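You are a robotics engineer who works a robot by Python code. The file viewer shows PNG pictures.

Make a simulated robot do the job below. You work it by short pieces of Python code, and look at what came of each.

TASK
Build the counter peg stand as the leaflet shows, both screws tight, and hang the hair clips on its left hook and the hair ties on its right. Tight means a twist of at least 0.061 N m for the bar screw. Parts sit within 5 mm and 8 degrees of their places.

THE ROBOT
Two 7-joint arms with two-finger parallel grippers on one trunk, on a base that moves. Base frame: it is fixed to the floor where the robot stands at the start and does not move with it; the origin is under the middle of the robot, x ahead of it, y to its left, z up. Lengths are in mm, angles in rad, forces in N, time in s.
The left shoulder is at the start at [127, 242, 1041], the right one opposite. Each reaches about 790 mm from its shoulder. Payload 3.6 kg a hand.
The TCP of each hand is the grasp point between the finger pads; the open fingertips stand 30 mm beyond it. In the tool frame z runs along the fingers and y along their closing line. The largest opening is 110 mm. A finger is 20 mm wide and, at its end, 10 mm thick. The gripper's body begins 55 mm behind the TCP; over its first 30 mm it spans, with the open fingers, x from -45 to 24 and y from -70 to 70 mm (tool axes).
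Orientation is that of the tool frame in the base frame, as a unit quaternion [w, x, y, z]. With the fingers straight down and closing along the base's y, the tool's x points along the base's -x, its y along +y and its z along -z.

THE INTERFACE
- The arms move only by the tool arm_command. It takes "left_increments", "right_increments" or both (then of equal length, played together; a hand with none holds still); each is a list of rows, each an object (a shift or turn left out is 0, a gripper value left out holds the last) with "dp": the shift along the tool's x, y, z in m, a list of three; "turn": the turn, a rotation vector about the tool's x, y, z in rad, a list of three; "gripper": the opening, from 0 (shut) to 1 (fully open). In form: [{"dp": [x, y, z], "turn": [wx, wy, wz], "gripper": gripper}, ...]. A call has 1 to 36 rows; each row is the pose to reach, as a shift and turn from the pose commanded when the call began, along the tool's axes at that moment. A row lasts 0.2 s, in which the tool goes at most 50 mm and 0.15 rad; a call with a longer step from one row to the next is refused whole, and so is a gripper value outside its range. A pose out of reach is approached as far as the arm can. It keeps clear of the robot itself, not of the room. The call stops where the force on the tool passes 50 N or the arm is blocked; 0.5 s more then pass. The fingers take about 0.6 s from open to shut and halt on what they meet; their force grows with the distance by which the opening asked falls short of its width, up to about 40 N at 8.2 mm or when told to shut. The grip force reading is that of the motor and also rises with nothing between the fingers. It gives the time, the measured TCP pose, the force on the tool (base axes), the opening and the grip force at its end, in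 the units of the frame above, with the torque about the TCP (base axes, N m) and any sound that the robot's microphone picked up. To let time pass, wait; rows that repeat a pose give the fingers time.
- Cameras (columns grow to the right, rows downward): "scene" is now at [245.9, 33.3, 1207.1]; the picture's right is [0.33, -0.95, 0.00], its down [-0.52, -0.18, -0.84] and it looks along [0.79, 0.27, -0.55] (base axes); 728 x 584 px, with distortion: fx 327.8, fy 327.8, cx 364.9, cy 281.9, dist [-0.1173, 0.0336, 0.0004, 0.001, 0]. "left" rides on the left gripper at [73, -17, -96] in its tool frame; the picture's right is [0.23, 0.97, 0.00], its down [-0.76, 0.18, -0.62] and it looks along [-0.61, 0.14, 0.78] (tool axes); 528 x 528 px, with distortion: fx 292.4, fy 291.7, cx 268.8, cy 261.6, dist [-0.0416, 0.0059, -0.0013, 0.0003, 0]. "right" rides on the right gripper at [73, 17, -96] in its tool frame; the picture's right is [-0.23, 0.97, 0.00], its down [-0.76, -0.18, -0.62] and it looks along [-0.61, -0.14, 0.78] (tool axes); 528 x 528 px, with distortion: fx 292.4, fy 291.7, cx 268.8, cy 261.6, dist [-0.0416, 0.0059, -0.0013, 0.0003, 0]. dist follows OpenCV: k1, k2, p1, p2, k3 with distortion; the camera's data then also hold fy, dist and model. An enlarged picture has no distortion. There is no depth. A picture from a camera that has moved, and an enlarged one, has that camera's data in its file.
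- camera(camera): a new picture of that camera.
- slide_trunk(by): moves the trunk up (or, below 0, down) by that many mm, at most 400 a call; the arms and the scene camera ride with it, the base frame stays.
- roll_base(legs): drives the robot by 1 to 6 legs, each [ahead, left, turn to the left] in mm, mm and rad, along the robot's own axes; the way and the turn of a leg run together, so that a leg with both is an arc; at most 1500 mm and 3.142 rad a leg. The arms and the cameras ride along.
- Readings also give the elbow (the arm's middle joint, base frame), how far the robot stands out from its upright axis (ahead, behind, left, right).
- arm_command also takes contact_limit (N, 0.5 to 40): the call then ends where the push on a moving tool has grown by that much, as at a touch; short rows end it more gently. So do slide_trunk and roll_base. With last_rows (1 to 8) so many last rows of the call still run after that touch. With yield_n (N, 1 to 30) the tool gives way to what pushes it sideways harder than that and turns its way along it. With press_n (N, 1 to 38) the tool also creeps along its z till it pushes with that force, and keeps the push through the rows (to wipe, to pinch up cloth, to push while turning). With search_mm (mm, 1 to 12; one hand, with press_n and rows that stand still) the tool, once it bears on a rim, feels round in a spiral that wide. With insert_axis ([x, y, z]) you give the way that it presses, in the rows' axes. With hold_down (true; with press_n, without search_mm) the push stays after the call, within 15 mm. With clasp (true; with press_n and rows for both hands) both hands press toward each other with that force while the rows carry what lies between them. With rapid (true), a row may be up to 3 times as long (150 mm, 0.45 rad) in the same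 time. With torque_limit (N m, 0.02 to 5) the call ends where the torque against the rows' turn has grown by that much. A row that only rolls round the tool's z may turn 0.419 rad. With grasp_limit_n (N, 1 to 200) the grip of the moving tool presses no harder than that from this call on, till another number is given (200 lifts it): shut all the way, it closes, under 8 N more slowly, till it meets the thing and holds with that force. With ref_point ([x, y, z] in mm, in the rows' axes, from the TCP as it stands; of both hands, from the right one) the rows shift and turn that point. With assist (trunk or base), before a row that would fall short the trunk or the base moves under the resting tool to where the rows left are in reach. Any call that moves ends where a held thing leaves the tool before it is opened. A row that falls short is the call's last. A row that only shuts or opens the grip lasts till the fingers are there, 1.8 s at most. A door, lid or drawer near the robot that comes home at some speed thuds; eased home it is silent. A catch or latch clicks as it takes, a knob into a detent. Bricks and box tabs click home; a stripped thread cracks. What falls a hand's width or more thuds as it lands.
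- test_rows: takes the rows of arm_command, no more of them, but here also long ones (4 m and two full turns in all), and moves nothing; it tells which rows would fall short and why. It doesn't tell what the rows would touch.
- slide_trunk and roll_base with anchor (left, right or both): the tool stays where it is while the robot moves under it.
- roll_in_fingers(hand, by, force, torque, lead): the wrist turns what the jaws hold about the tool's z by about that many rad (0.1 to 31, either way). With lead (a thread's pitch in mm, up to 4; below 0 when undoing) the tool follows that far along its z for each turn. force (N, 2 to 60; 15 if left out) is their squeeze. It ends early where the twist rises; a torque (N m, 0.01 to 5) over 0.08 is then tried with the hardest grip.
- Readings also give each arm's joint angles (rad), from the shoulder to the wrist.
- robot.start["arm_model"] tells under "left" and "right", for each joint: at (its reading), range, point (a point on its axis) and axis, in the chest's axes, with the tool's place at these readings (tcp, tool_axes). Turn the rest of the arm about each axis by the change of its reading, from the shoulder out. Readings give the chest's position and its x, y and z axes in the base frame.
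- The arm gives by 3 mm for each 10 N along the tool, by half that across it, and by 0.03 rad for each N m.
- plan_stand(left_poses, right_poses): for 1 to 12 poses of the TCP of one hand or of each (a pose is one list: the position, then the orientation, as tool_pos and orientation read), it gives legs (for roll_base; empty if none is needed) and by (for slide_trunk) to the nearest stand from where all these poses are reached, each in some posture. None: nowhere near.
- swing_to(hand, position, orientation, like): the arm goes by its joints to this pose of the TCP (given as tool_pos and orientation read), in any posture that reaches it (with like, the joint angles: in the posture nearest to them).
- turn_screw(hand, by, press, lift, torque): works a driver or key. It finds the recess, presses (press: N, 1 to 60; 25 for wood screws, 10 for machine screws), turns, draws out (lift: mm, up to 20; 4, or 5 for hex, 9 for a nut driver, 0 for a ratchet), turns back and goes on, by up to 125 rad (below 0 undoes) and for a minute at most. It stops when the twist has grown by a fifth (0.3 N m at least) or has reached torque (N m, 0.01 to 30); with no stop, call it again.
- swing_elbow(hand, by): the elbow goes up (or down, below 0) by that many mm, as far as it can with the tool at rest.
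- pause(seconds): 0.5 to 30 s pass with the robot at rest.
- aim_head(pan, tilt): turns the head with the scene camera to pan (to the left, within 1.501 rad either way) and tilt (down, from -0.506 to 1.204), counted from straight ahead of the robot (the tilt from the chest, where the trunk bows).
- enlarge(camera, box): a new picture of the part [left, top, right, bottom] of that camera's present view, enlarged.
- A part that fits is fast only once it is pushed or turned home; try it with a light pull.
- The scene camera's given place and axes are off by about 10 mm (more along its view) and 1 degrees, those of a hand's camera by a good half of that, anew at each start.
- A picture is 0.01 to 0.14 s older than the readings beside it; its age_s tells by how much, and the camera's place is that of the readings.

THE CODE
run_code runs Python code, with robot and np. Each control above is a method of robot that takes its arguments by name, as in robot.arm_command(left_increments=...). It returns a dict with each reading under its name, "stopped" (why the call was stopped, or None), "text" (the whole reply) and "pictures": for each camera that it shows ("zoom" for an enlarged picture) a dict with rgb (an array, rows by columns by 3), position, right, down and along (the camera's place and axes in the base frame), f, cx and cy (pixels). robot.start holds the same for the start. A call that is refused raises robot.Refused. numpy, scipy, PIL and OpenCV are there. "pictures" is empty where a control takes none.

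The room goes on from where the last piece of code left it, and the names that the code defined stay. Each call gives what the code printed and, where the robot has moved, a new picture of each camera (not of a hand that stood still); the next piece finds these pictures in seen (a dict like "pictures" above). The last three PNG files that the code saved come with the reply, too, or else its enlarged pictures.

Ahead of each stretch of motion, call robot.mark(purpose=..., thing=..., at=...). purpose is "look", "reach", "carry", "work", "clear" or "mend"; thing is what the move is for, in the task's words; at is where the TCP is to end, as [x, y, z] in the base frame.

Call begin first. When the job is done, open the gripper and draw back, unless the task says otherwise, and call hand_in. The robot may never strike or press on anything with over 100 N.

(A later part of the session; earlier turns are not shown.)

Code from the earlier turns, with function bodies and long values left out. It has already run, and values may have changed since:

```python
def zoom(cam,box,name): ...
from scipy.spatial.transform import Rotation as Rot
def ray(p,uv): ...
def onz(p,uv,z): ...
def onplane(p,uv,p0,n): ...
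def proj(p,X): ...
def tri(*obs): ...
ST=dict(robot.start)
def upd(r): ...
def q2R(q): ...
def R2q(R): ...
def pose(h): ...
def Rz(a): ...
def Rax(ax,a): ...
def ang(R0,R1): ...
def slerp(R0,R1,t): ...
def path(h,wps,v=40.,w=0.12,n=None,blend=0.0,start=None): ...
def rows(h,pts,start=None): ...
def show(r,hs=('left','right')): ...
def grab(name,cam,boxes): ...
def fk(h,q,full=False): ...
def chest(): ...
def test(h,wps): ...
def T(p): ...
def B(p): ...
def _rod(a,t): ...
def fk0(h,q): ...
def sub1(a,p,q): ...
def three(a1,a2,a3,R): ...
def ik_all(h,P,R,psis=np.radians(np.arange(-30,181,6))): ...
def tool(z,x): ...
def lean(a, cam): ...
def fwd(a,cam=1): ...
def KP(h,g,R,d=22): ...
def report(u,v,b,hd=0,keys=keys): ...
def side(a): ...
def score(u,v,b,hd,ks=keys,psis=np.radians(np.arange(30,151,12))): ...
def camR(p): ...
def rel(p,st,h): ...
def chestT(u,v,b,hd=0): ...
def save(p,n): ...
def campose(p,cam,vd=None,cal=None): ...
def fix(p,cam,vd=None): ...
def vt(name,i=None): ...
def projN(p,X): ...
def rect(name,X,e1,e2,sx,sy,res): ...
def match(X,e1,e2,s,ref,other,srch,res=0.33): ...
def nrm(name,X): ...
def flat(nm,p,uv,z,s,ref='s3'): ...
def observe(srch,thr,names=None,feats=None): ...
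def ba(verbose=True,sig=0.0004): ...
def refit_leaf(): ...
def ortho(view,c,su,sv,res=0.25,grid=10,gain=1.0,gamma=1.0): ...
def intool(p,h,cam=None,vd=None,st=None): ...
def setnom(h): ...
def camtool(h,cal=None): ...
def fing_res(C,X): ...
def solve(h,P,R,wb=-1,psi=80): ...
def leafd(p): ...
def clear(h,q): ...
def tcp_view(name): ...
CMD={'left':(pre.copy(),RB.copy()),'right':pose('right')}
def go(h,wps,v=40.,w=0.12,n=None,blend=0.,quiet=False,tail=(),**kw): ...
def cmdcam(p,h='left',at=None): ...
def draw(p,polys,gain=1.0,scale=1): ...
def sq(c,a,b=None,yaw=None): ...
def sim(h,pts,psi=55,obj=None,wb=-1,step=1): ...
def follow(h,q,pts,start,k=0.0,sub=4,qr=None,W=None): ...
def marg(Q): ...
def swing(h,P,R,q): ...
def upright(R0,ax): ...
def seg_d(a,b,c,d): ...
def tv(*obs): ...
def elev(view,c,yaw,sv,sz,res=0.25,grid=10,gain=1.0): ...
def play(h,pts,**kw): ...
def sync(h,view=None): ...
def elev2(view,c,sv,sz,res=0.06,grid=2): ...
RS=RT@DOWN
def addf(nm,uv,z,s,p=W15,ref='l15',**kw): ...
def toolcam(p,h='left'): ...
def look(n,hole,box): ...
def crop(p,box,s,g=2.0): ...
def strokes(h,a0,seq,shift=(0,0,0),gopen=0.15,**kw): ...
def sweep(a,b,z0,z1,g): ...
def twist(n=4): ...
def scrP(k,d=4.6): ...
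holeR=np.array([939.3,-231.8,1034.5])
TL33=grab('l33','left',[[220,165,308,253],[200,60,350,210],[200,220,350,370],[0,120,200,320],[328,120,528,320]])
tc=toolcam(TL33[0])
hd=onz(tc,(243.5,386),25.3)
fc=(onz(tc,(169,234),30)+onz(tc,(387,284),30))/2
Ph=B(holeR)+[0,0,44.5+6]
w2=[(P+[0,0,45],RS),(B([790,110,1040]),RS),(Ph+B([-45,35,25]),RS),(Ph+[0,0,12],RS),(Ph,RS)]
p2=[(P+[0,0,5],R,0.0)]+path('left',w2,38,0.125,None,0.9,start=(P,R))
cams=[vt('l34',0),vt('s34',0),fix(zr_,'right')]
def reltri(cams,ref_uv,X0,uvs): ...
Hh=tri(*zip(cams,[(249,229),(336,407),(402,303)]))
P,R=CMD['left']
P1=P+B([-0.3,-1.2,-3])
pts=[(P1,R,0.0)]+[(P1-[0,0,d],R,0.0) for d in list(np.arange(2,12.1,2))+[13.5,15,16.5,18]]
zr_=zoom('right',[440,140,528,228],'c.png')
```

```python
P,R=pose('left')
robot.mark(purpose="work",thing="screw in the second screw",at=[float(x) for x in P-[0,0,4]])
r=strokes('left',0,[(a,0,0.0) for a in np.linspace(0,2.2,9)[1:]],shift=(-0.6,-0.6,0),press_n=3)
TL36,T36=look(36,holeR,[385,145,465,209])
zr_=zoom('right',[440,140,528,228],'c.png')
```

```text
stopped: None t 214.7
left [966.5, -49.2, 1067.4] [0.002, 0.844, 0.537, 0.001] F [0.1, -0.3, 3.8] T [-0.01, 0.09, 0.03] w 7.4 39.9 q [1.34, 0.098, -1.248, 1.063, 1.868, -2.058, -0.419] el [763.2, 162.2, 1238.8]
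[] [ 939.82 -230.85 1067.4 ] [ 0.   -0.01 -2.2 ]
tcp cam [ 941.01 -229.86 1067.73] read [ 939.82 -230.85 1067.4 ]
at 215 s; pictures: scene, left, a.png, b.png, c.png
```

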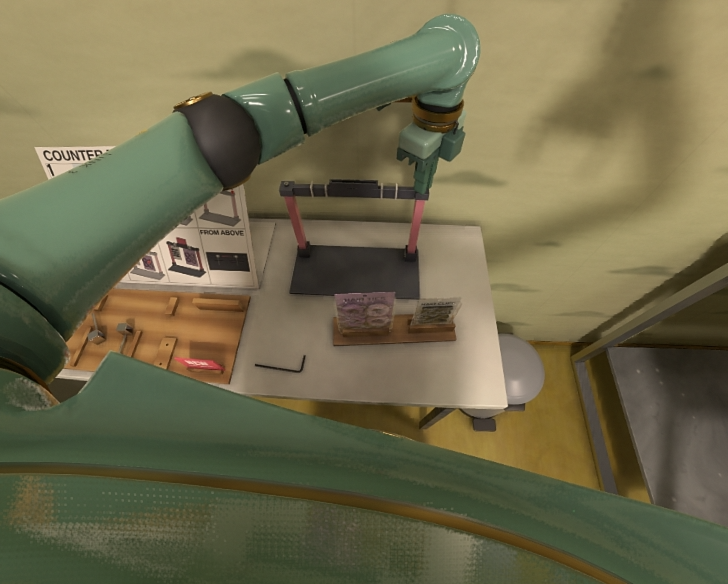

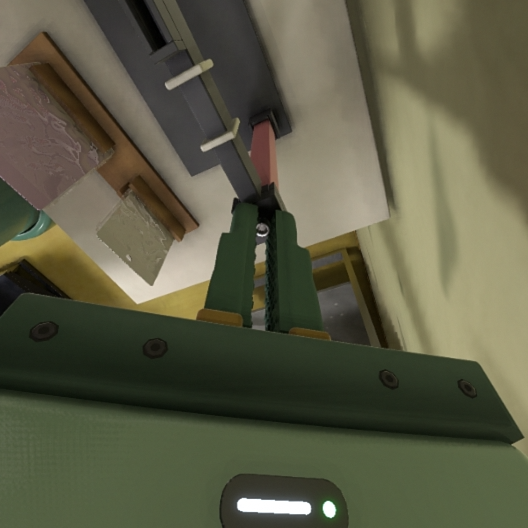

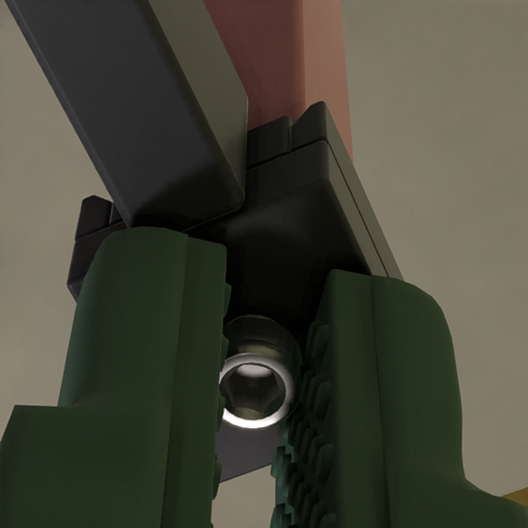

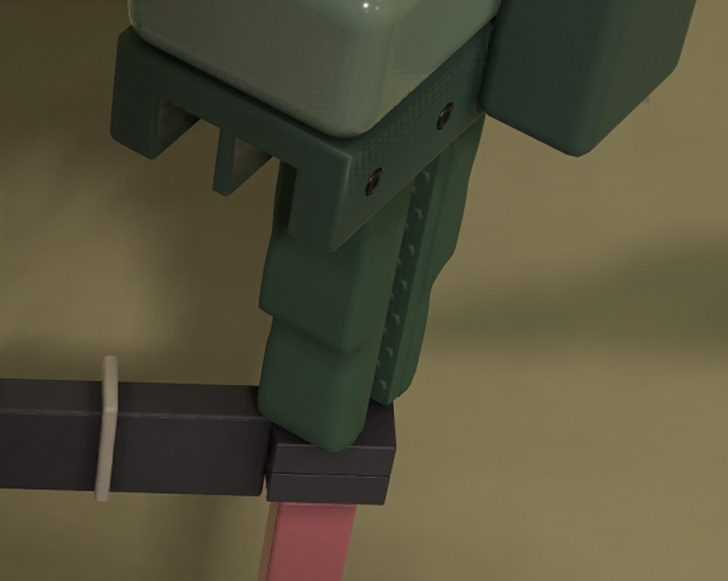

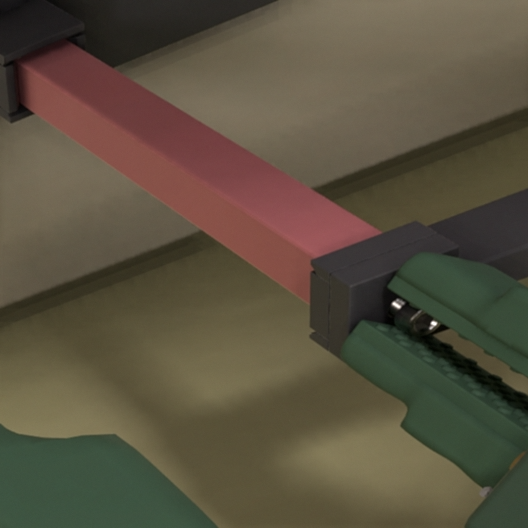

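```python
O=0.135
def stroke(a_from,z0,end=2.2): return sweep(a_from,-1.0,z0,z0,O)+[(-1.0,z0,0.0)]+sweep(-1.0,end,z0+0.6,z0+1.0,0.0)+[(end,z0+0.3,O),(end,z0,O)]
seq=[(2.2,-1.3,0.0),(2.2,-1.3,O),(2.2,-1.3,O)]+stroke(2.2,-1.3)
r=strokes('left',2.2,seq)
r=strokes('left',2.2,stroke(2.2,0)+sweep(2.2,0,0,0,O))
TL37,T37=look(37,holeR,[385,145,465,209])
save(np.hstack([ortho(v,[940,-231,1035],18,18,0.05,5,gain=2.6) for v in('l37','s37')]),'c.png')
for v in('l37','s37'): print(v,T(vt(v,0)['position']))
```

```text
stopped: None t 220.1
left [967.3, -49.3, 1066.9] [0.002, 0.844, 0.537, 0.001] F [0.1, 0.1, 0.2] T [-0.01, -0.03, -0.01] w 15.1 0.1 q [1.326, 0.089, -1.222, 1.056, 1.855, -2.079, -0.414] el [765.7, 157.8, 1234.2]
[] [ 940.58 -231.1  1066.9 ] [ 0.   -0.01 -2.2 ]
stopped: None t 226.5
left [967.3, -49.3, 1067.3] [0.003, -0.097, 0.995, 0.001] F [-0.2, 0.7, -0.2] T [0.01, 0.0, 0.0] w 15.1 0.1 q [1.468, 0.12, -1.492, 1.061, 1.997, -1.873, 1.728] el [773.6, 166.2, 1271.7]
[] [ 940.58 -231.1  1067.3 ] [ 0.   -0.01  0.  ]
tcp cam [ 939.65 -230.81 1067.69] read [ 940.58 -231.1  1067.3 ]
l37 [ 864.4  -246.22 1164.15]
s37 [ 509.76 -165.1  1438.14]
at 226 s; pictures: scene, left, a.png, b.png, c.png
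```

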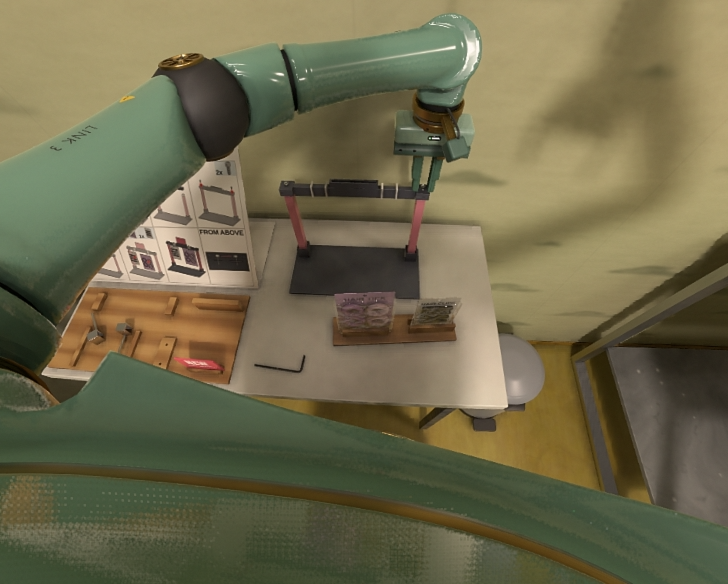

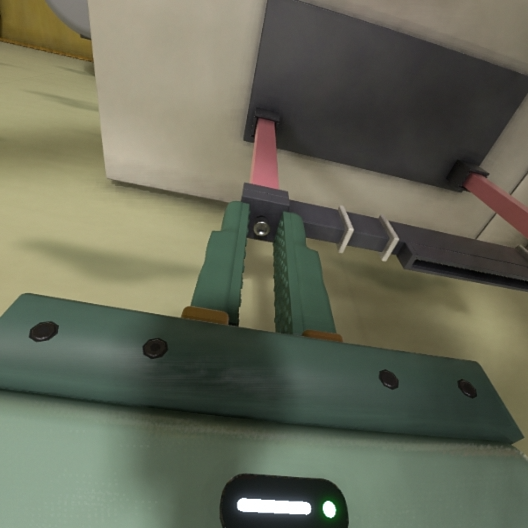

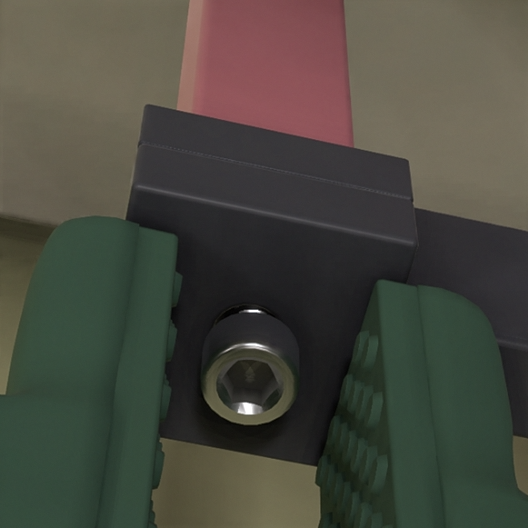

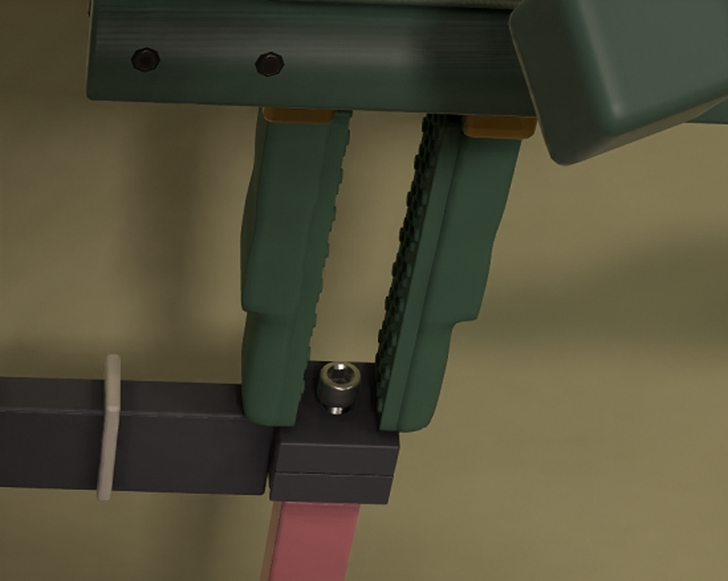

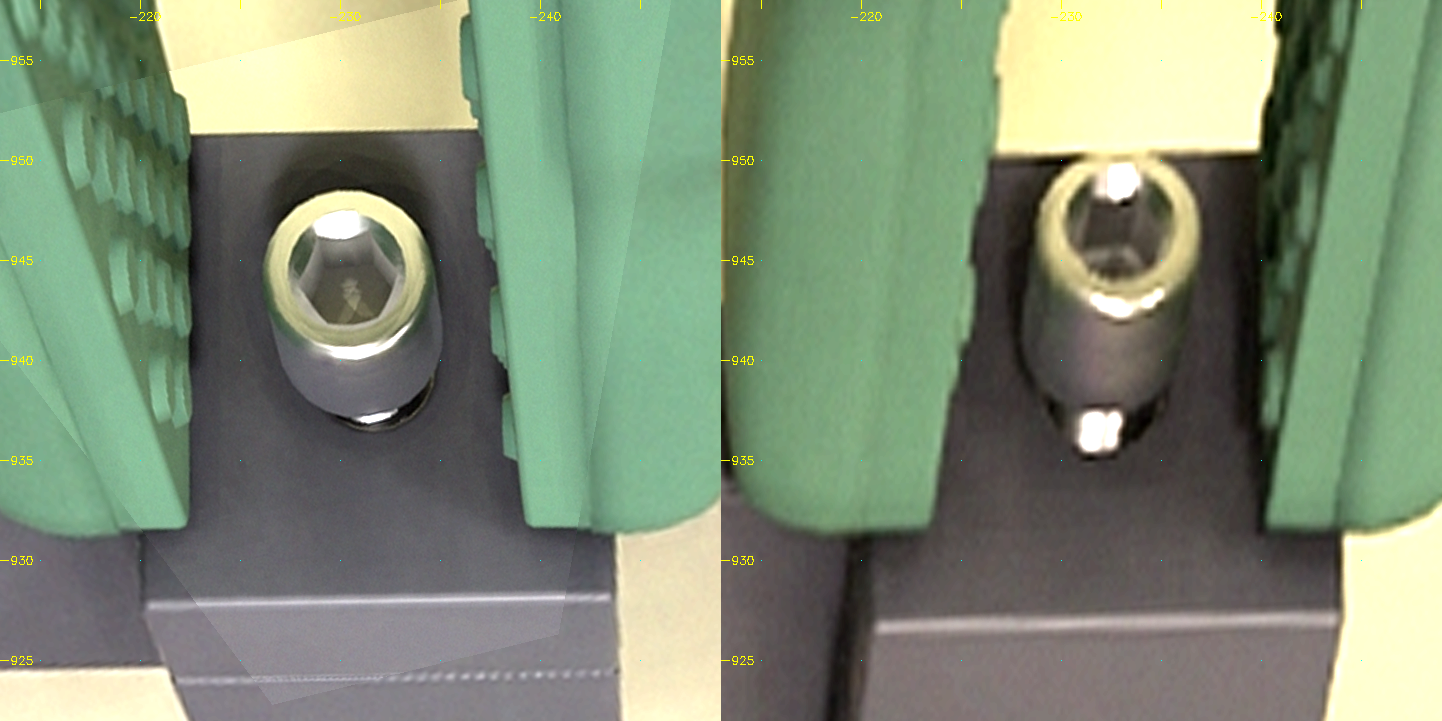

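```python
def stroke(a_from,z0,end=2.2,push=1.6): return sweep(a_from,-1.0,z0,z0,O)+[(-1.0,z0,0.0),(-1.0,z0+push,0.0)]+sweep(-1.0,end,z0+push,z0+push+0.3,0.0)
r=strokes('left',0,stroke(0,-1.1),shift=(0,-0.4,0))
r=strokes('left',2.2,[(2.2,-1.6,0.0),(2.2,-1.6,O),(2.2,-1.9,O)]+stroke(2.2,-1.9))
r=strokes('left',2.2,[(2.2,-1.6,0.0),(2.2,-1.6,O),(2.2,-1.6,O)]+sweep(2.2,0,-1.6,-1.6,O))
TL38,T38=look(38,holeR,[385,145,465,209])
save(np.hstack([ortho(v,[940,-231,1035],18,18,0.05,5,gain=2.6) for v in('l38','s38')]),'c.png')
```

```text
stopped: None t 230.2
left [966.9, -50.2, 1067.3] [0.001, 0.844, 0.537, 0.001] F [0.9, -1.2, 0.9] T [-0.02, 0.03, 0.01] w 7.2 40.7 q [1.333, 0.087, -1.227, 1.056, 1.862, -2.082, -0.408] el [765.9, 159.0, 1233.2]
[] [ 940.02 -231.9  1067.3 ] [ 0.  -0.  -2.2]
stopped: None t 235.7
left [966.5, -49.9, 1068.0] [0.001, 0.844, 0.536, 0.0] F [-0.2, -1.3, 2.7] T [-0.03, 0.02, 0.05] w 7.2 40.0 q [1.326, 0.089, -1.222, 1.051, 1.855, -2.077, -0.419] el [764.6, 157.4, 1236.9]
[] [ 939.68 -231.53 1068.  ] [-0.  -0.  -2.2]
stopped: None t 238.1
left [966.0, -48.7, 1068.0] [0.003, -0.097, 0.995, -0.002] F [0.0, -0.3, -0.5] T [-0.03, 0.01, 0.01] w 14.9 0.2 q [1.463, 0.12, -1.487, 1.061, 1.99, -1.869, 1.726] el [770.6, 166.3, 1271.3]
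[] [ 939.42 -230.26 1068.  ] [-0.   -0.01  0.  ]
tcp cam [ 940.24 -231.99 1067.61] read [ 939.42 -230.26 1068.  ]
at 238 s; pictures: scene, a.png, b.png, c.png
```

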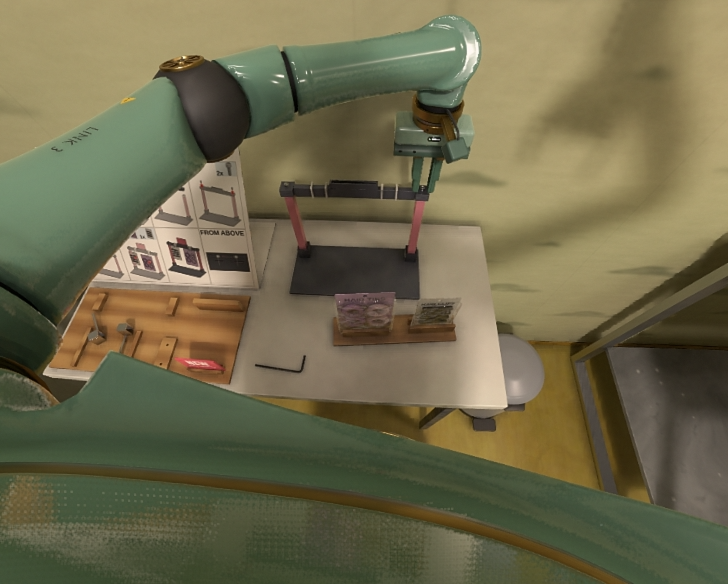

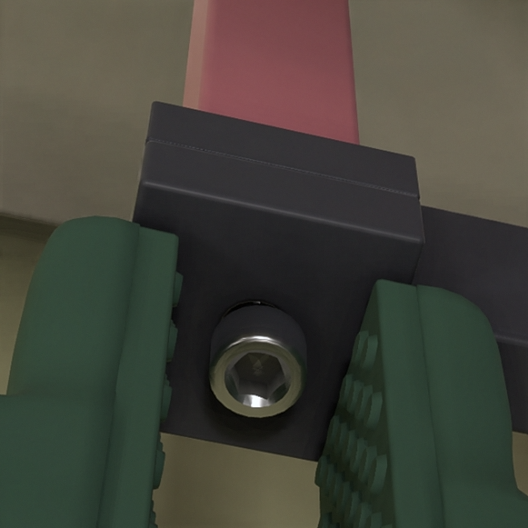

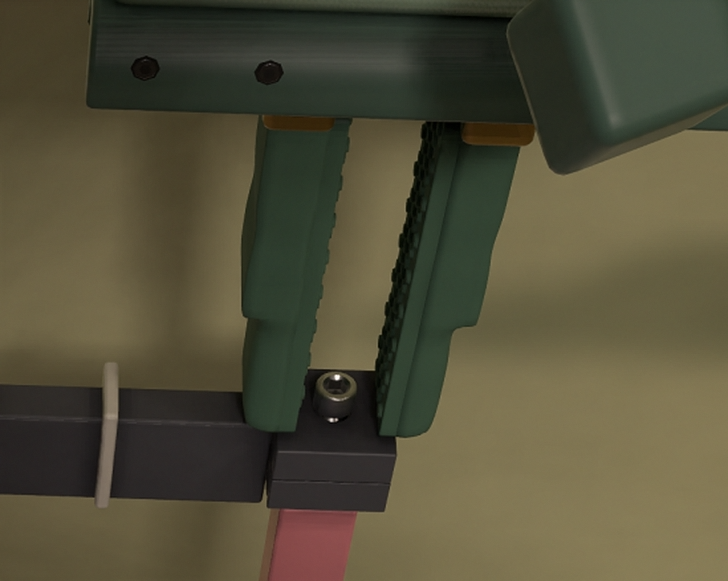

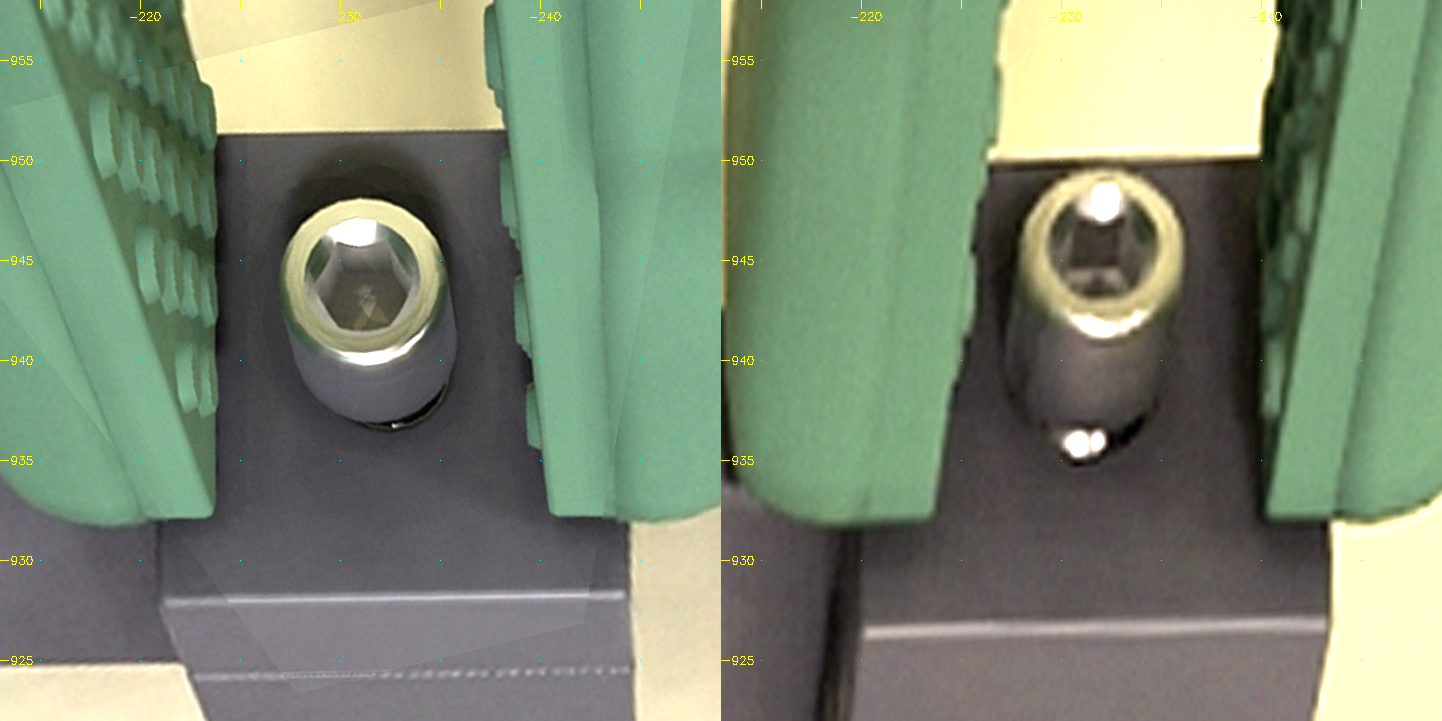

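```python
def stroke(a_from,z0,end=2.2): return sweep(a_from,-1.0,z0,z0,O)+[(-1.0,z0,0.0)]+sweep(-1.0,end,z0,z0+0.4,0.0)+[(end,z0+0.4,O),(end,z0+0.2,O)]
r=strokes('left',0,stroke(0,0.2)+stroke(2.2,0.4))
r=strokes('left',2.2,stroke(2.2,0.0)+sweep(2.2,0,0.2,0.2,O))
TL39,T39=look(39,holeR,[385,145,465,209])
save(np.hstack([ortho(v,[940,-231,1035],18,18,0.05,5,gain=2.6) for v in('l39','s39')]),'c.png')
```

```text
stopped: None t 246.3
left [966.0, -49.8, 1066.5] [0.003, 0.843, 0.537, 0.002] F [0.5, -0.3, 0.4] T [0.01, -0.03, 0.02] w 14.9 0.0 q [1.321, 0.087, -1.222, 1.056, 1.843, -2.072, -0.417] el [764.6, 158.3, 1235.6]
[] [ 939.21 -231.34 1066.5 ] [ 0.   -0.01 -2.2 ]
stopped: None t 252.4
left [966.1, -50.2, 1066.5] [0.001, -0.099, 0.995, 0.0] F [0.1, -0.6, 0.1] T [-0.01, -0.02, 0.01] w 15.1 0.0 q [1.461, 0.115, -1.484, 1.052, 1.99, -1.874, 1.73] el [772.4, 165.3, 1269.4]
[] [ 939.23 -231.75 1066.5 ] [-0.   -0.    0.01]
tcp cam [ 941.57 -231.56 1067.63] read [ 939.23 -231.75 1066.5 ]
at 252 s; pictures: scene, a.png, b.png, c.png
```

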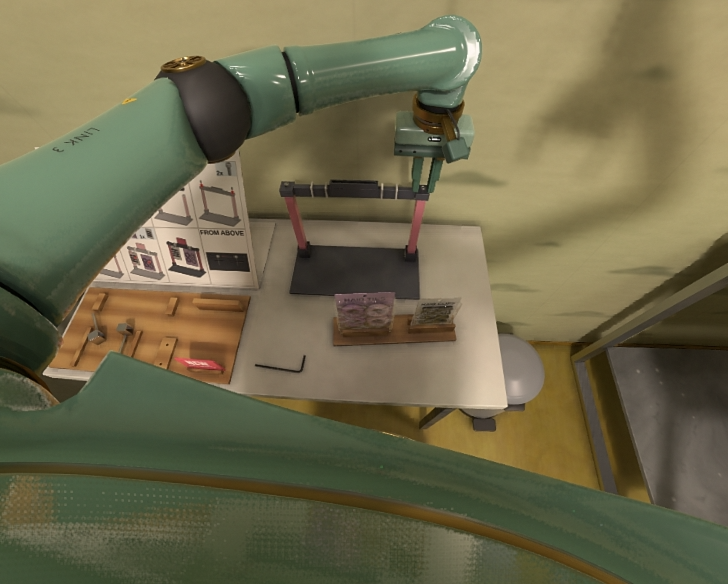

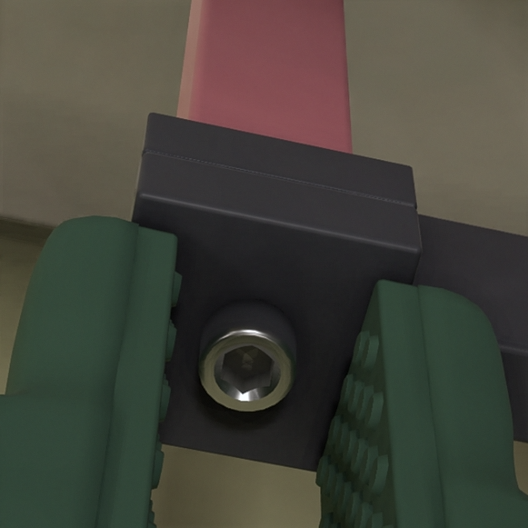

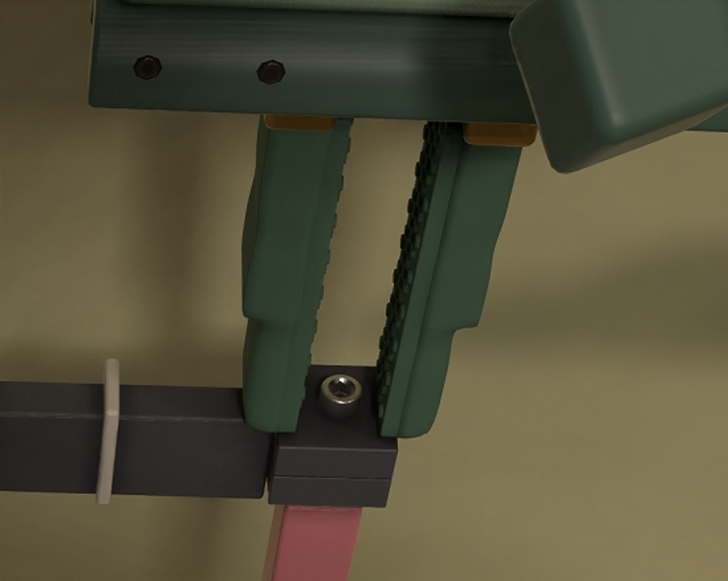

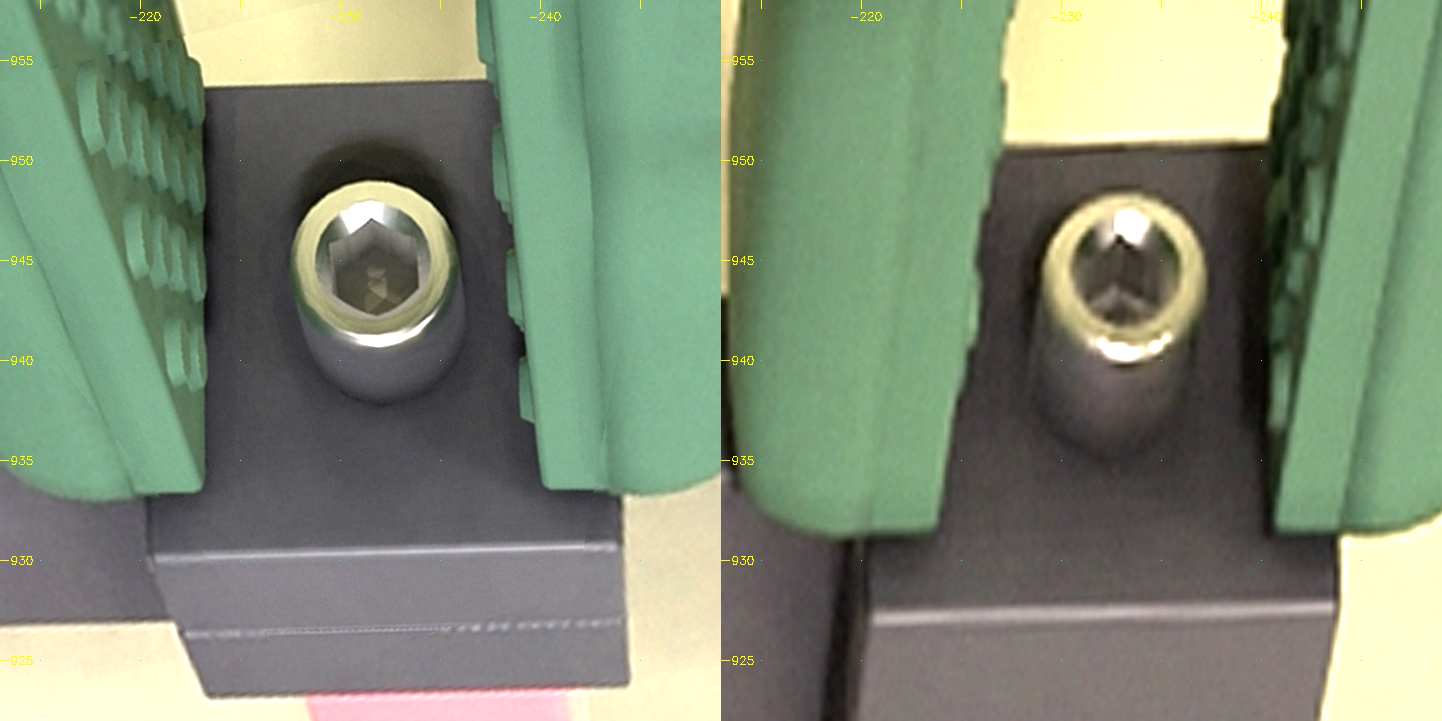

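```python
r=upd(robot.roll_in_fingers(hand='left',by=5.5,lead=0.4,force=40,torque=0.1));show(r,('left',));print(r['text'].split('head pan')[1],[k for k in r if 'sound' in k or 'hear' in k]);print(T(pose('left')[0]),T(Rot.from_matrix(pose('left')[1]@RS.T).as_rotvec()))
TL40,T40=look(40,holeR,[385,145,465,209])
save(np.hstack([ortho(v,[941,-231,1035],18,18,0.05,5,gain=2.6) for v in('l39','l40')]),'c.png')
```

```text
stopped: the twist at the wrist rose to the torque asked for t 268.8
left [965.3, -48.6, 1066.7] [0.001, 0.998, 0.056, 0.004] F [0.2, -0.5, 0.7] T [0.0, 0.0, 0.05] w 13.9 0.1 q [1.279, 0.075, -1.134, 1.065, 1.806, -2.147, -1.412] el [760.9, 153.9, 1224.1]
, tilt: [0.25, 1.051]
fingers rolled: 3.84
strokes: 3
stopped: the twist at the wrist rose to the torque asked for []
[ 938.75 -230.03 1066.7 ] [-0.01  0.    3.06]
tcp cam [ 941.49 -229.91 1066.7 ] read [ 938.75 -230.03 1066.7 ]
at 269 s; pictures: scene, left, a.png, b.png, c.png
```

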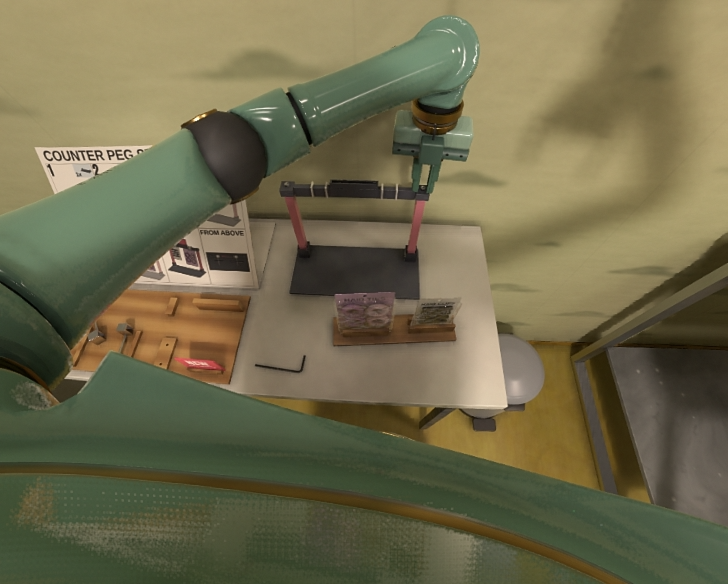

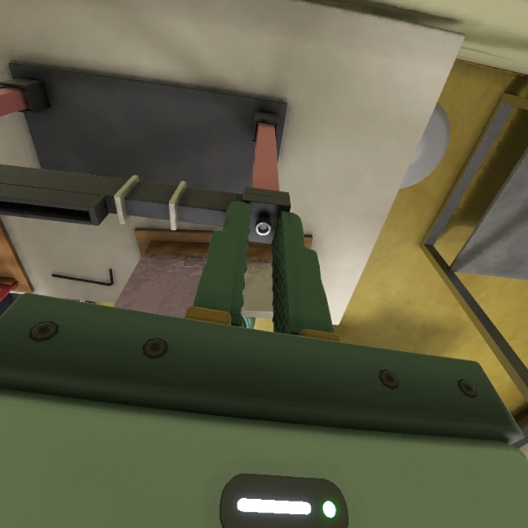

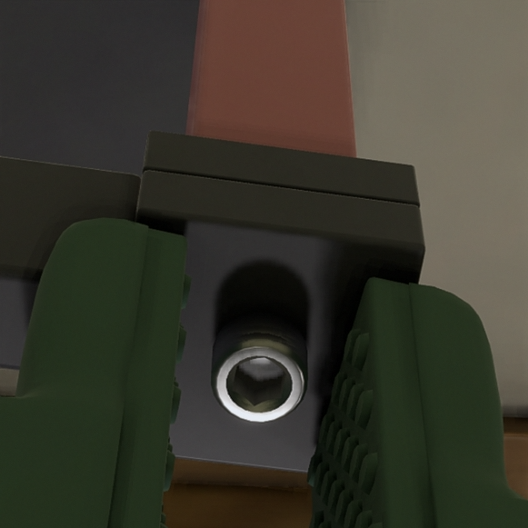

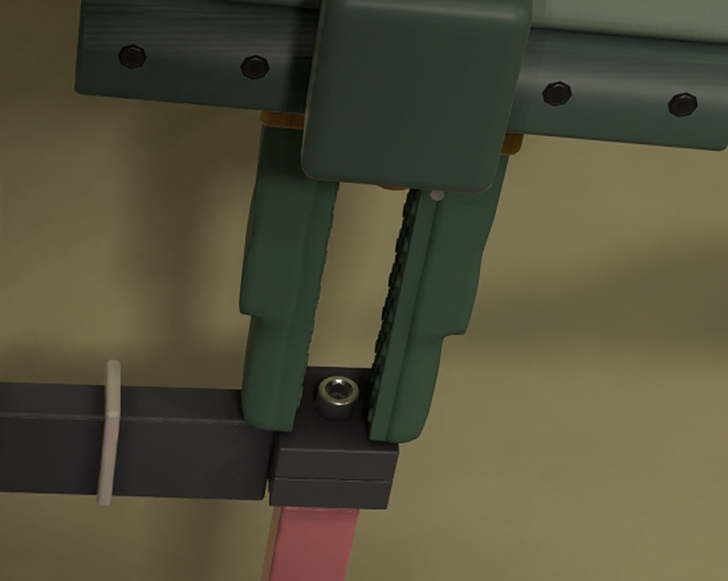

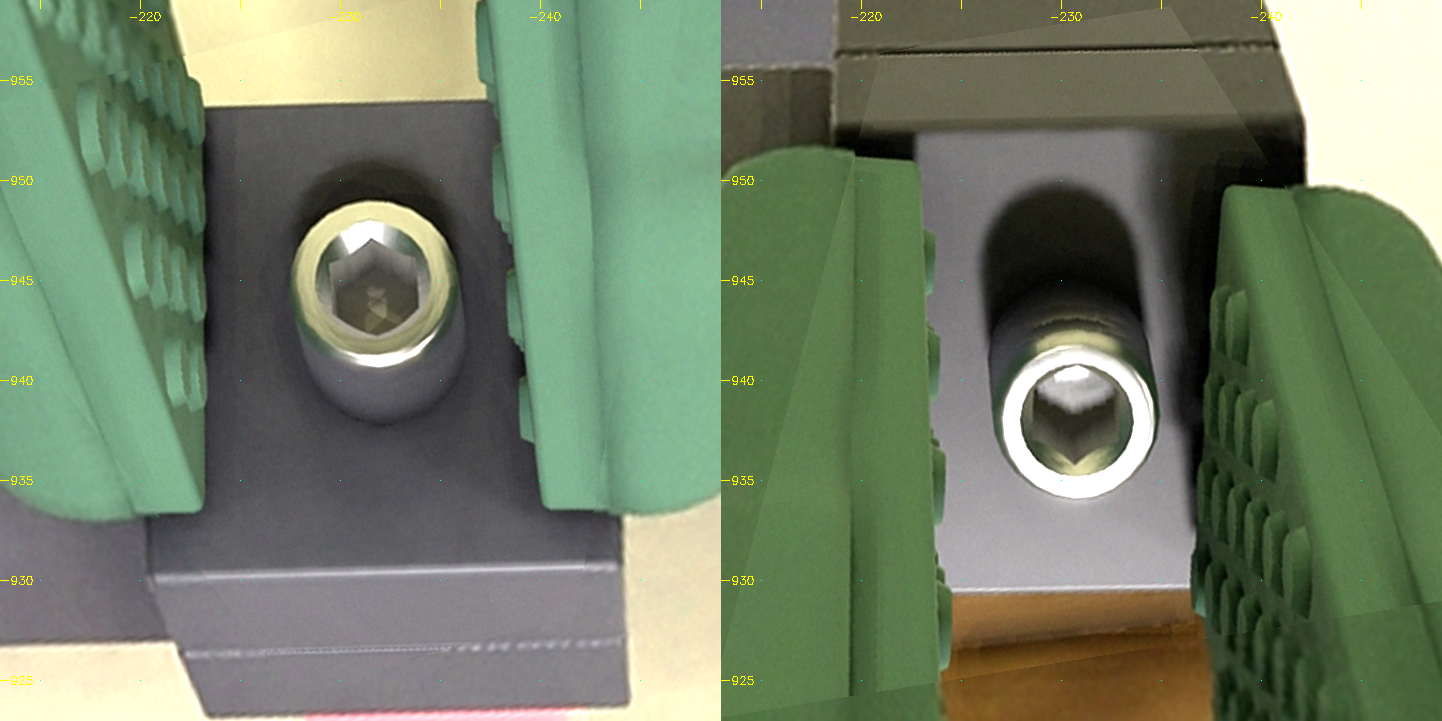

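```python
r=strokes('left',3.22,sweep(3.22,1.0,-0.3,-0.3,O)+[(1.0,-0.3,0.0),(1.0,-0.3,0.0)])
a0=zoom('left',[240,200,290,250],'x.png')
r=strokes('left',0,[(a,0,0.0) for a in np.arange(1,10)*0.06],torque_limit=0.11)
a1=zoom('left',[240,200,290,250],'x.png')
save(np.clip(np.hstack([a0['rgb'],a1['rgb']])*2.2,0,255).astype(np.uint8),'x.png')
```

```text
stopped: None t 271.0
left [966.7, -49.4, 1066.8] [0.004, 0.394, 0.919, 0.001] F [0.1, -2.3, -0.3] T [-0.05, 0.02, -0.01] w 6.5 39.8 q [1.386, 0.112, -1.34, 1.065, 1.911, -1.983, 0.764] el [766.6, 163.2, 1251.6]
[] [ 939.97 -231.08 1066.8 ] [ 0.   -0.01 -1.  ]
stopped: stopped in row 4 (left hand): the torque grew by the amount asked; the commanded pose is now the measured one t 272.2
left [965.9, -49.5, 1068.6] [0.002, 0.457, 0.889, 0.0] F [0.5, -0.4, 1.7] T [-0.01, -0.02, 0.02] w 6.4 39.9 q [1.379, 0.105, -1.326, 1.059, 1.908, -1.998, 0.627] el [768.0, 162.1, 1248.4]
['stopped in row 4 (left hand): the torque grew by the amount asked; the commanded pose is now the measured one'] [ 939.17 -231.03 1068.6 ] [-0.   -0.   -1.14]
at 272 s; pictures: scene, left, x.png
```

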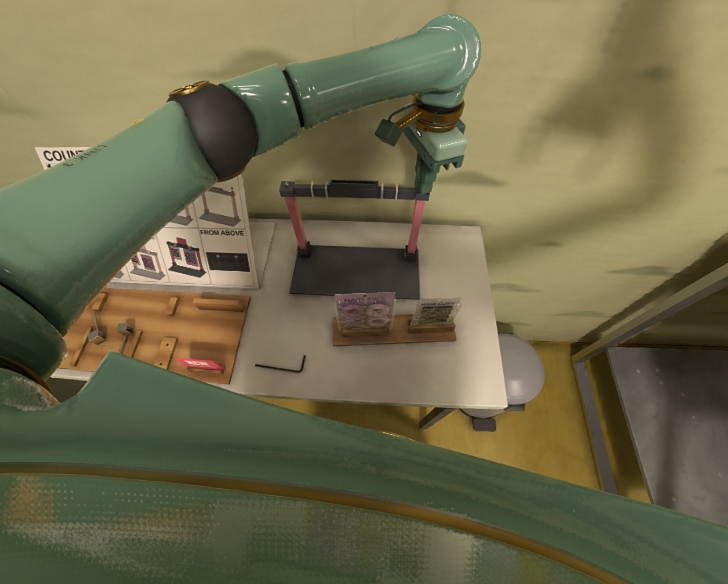

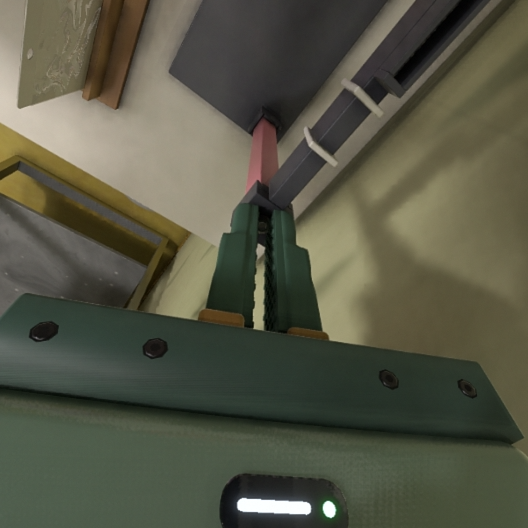

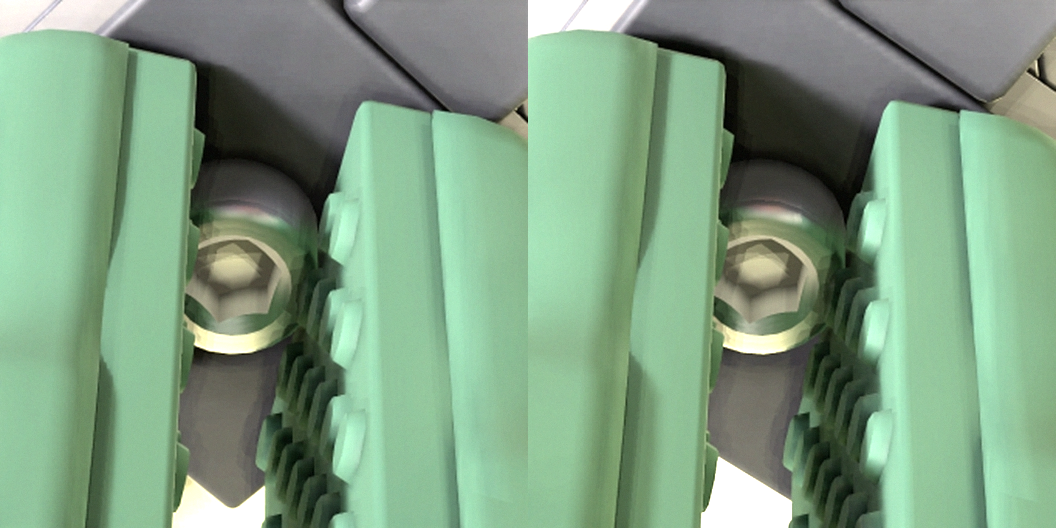

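```python
r=strokes('left',0,[(a,0,0.0) for a in np.arange(1,9)*0.06],torque_limit=0.17)
a2=zoom('left',[240,200,290,250],'x.png')
save(np.clip(np.hstack([a1['rgb'],a2['rgb']])*2.2,0,255).astype(np.uint8),'x.png')
```

```text
stopped: None t 274.9
left [966.7, -49.5, 1066.1] [0.004, 0.652, 0.758, -0.002] F [0.7, -1.3, 2.2] T [-0.02, 0.01, 0.07] w 6.4 40.1 q [1.351, 0.101, -1.272, 1.061, 1.881, -2.033, 0.162] el [768.6, 162.2, 1240.4]
[] [ 939.95 -231.18 1066.1 ] [-0.01 -0.01 -1.61]
at 275 s; pictures: scene, left, x.png
```

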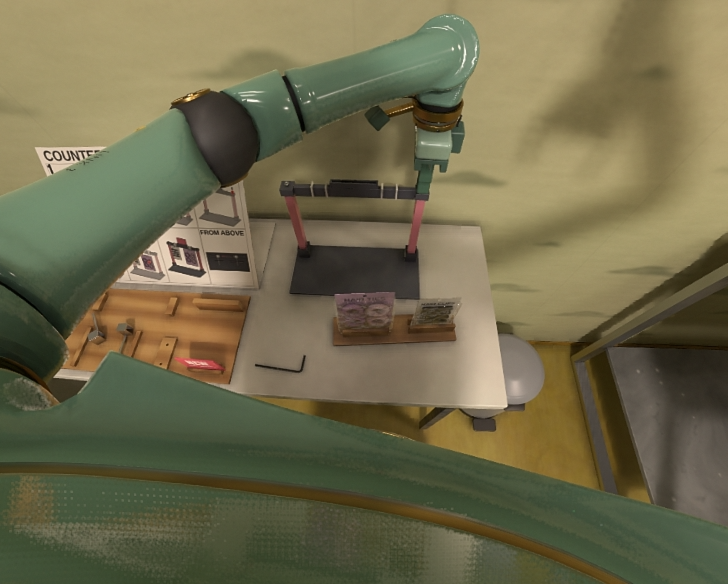

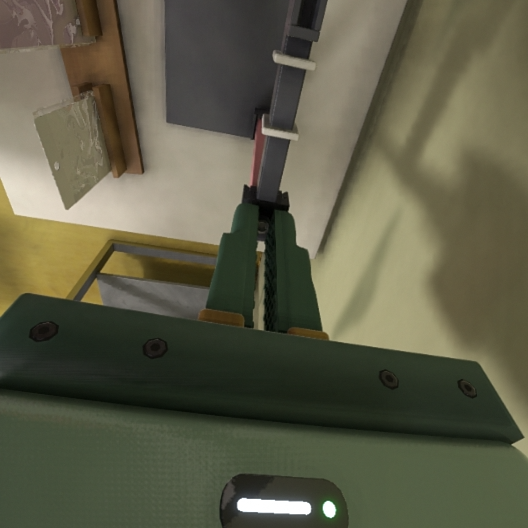

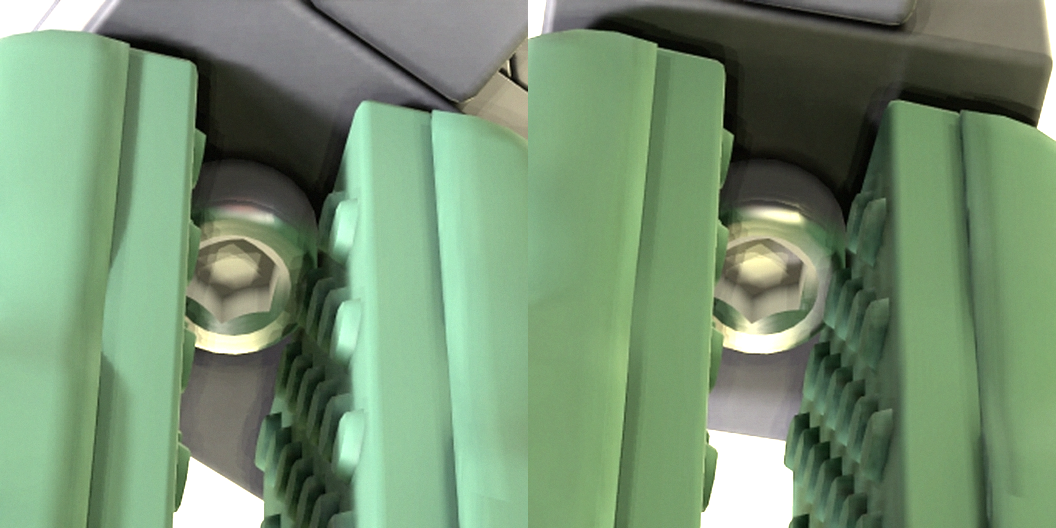

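```python
r=strokes('left',0,[(a,0,0.0) for a in np.arange(1,12)*0.07],torque_limit=0.17)
a3=zoom('left',[240,200,290,250],'x.png')
save(np.clip(np.hstack([a2['rgb'],a3['rgb']])*2.2,0,255).astype(np.uint8),'x.png')
```

```text
stopped: None t 278.1
left [966.3, -49.8, 1066.0] [0.004, 0.89, 0.456, -0.001] F [0.2, -1.3, 1.1] T [-0.04, -0.02, 0.13] w 6.5 39.9 q [1.314, 0.087, -1.196, 1.059, 1.847, -2.096, -0.595] el [761.7, 156.7, 1230.4]
[] [ 939.51 -231.4  1066.  ] [-0.   -0.01 -2.38]
at 278 s; pictures: scene, left, x.png
```

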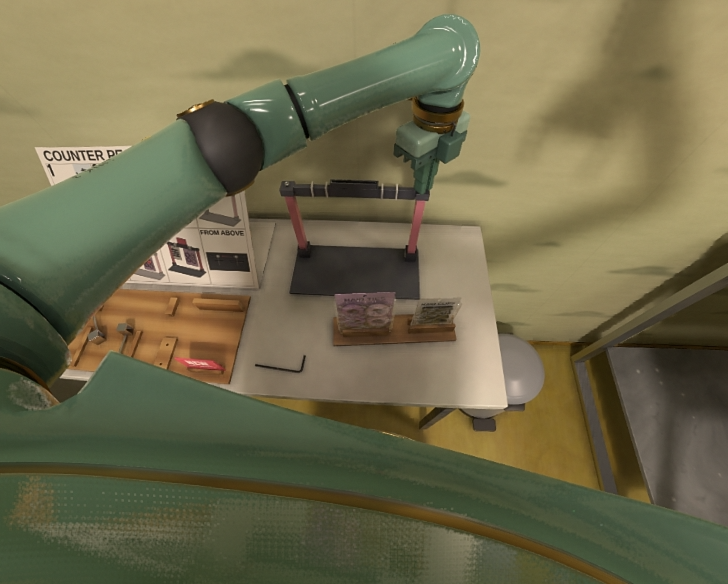

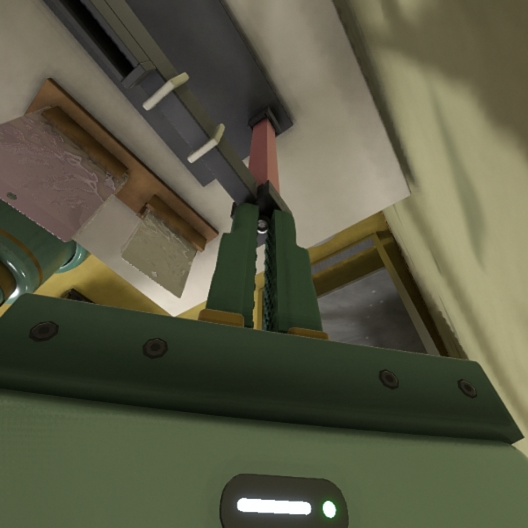

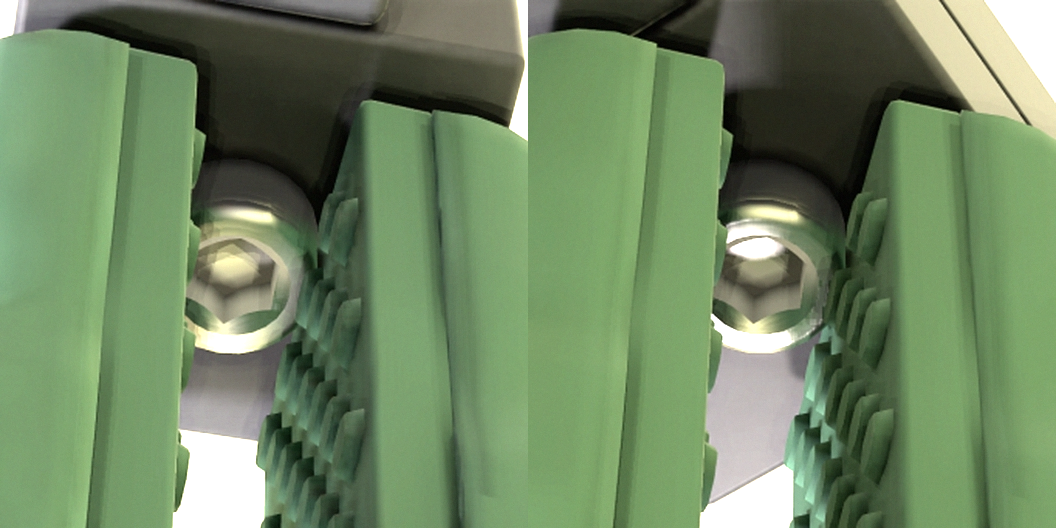

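```python
save(np.vstack([np.hstack([ortho(v,[654,158,z_],10,46,0.15,5) for v in('l15','l8')]) for z_ in(884,886)]+[np.hstack([ortho(v,[654,158,885],10,46,0.15,5) for v in('l4','s3')]),np.hstack([ortho(v,[654,158,885],10,46,0.15,5) for v in('l2','l33')])]),'a.png')
save(np.vstack([np.hstack([ortho(v,[700,392,z_],55,72,0.25,10) for v in vs]) for z_,vs in((851,('l11','l12')),(851,('l15','l32')))]),'b.png')
save(np.hstack([elev('s1',[654,158,857],0.02,46,36,0.15,10),ortho('l12',[773,385,871.5],36,30,0.15,5,gain=2)]),'c.png')
```

```text
at 278 s; pictures: a.png, b.png, c.png
```

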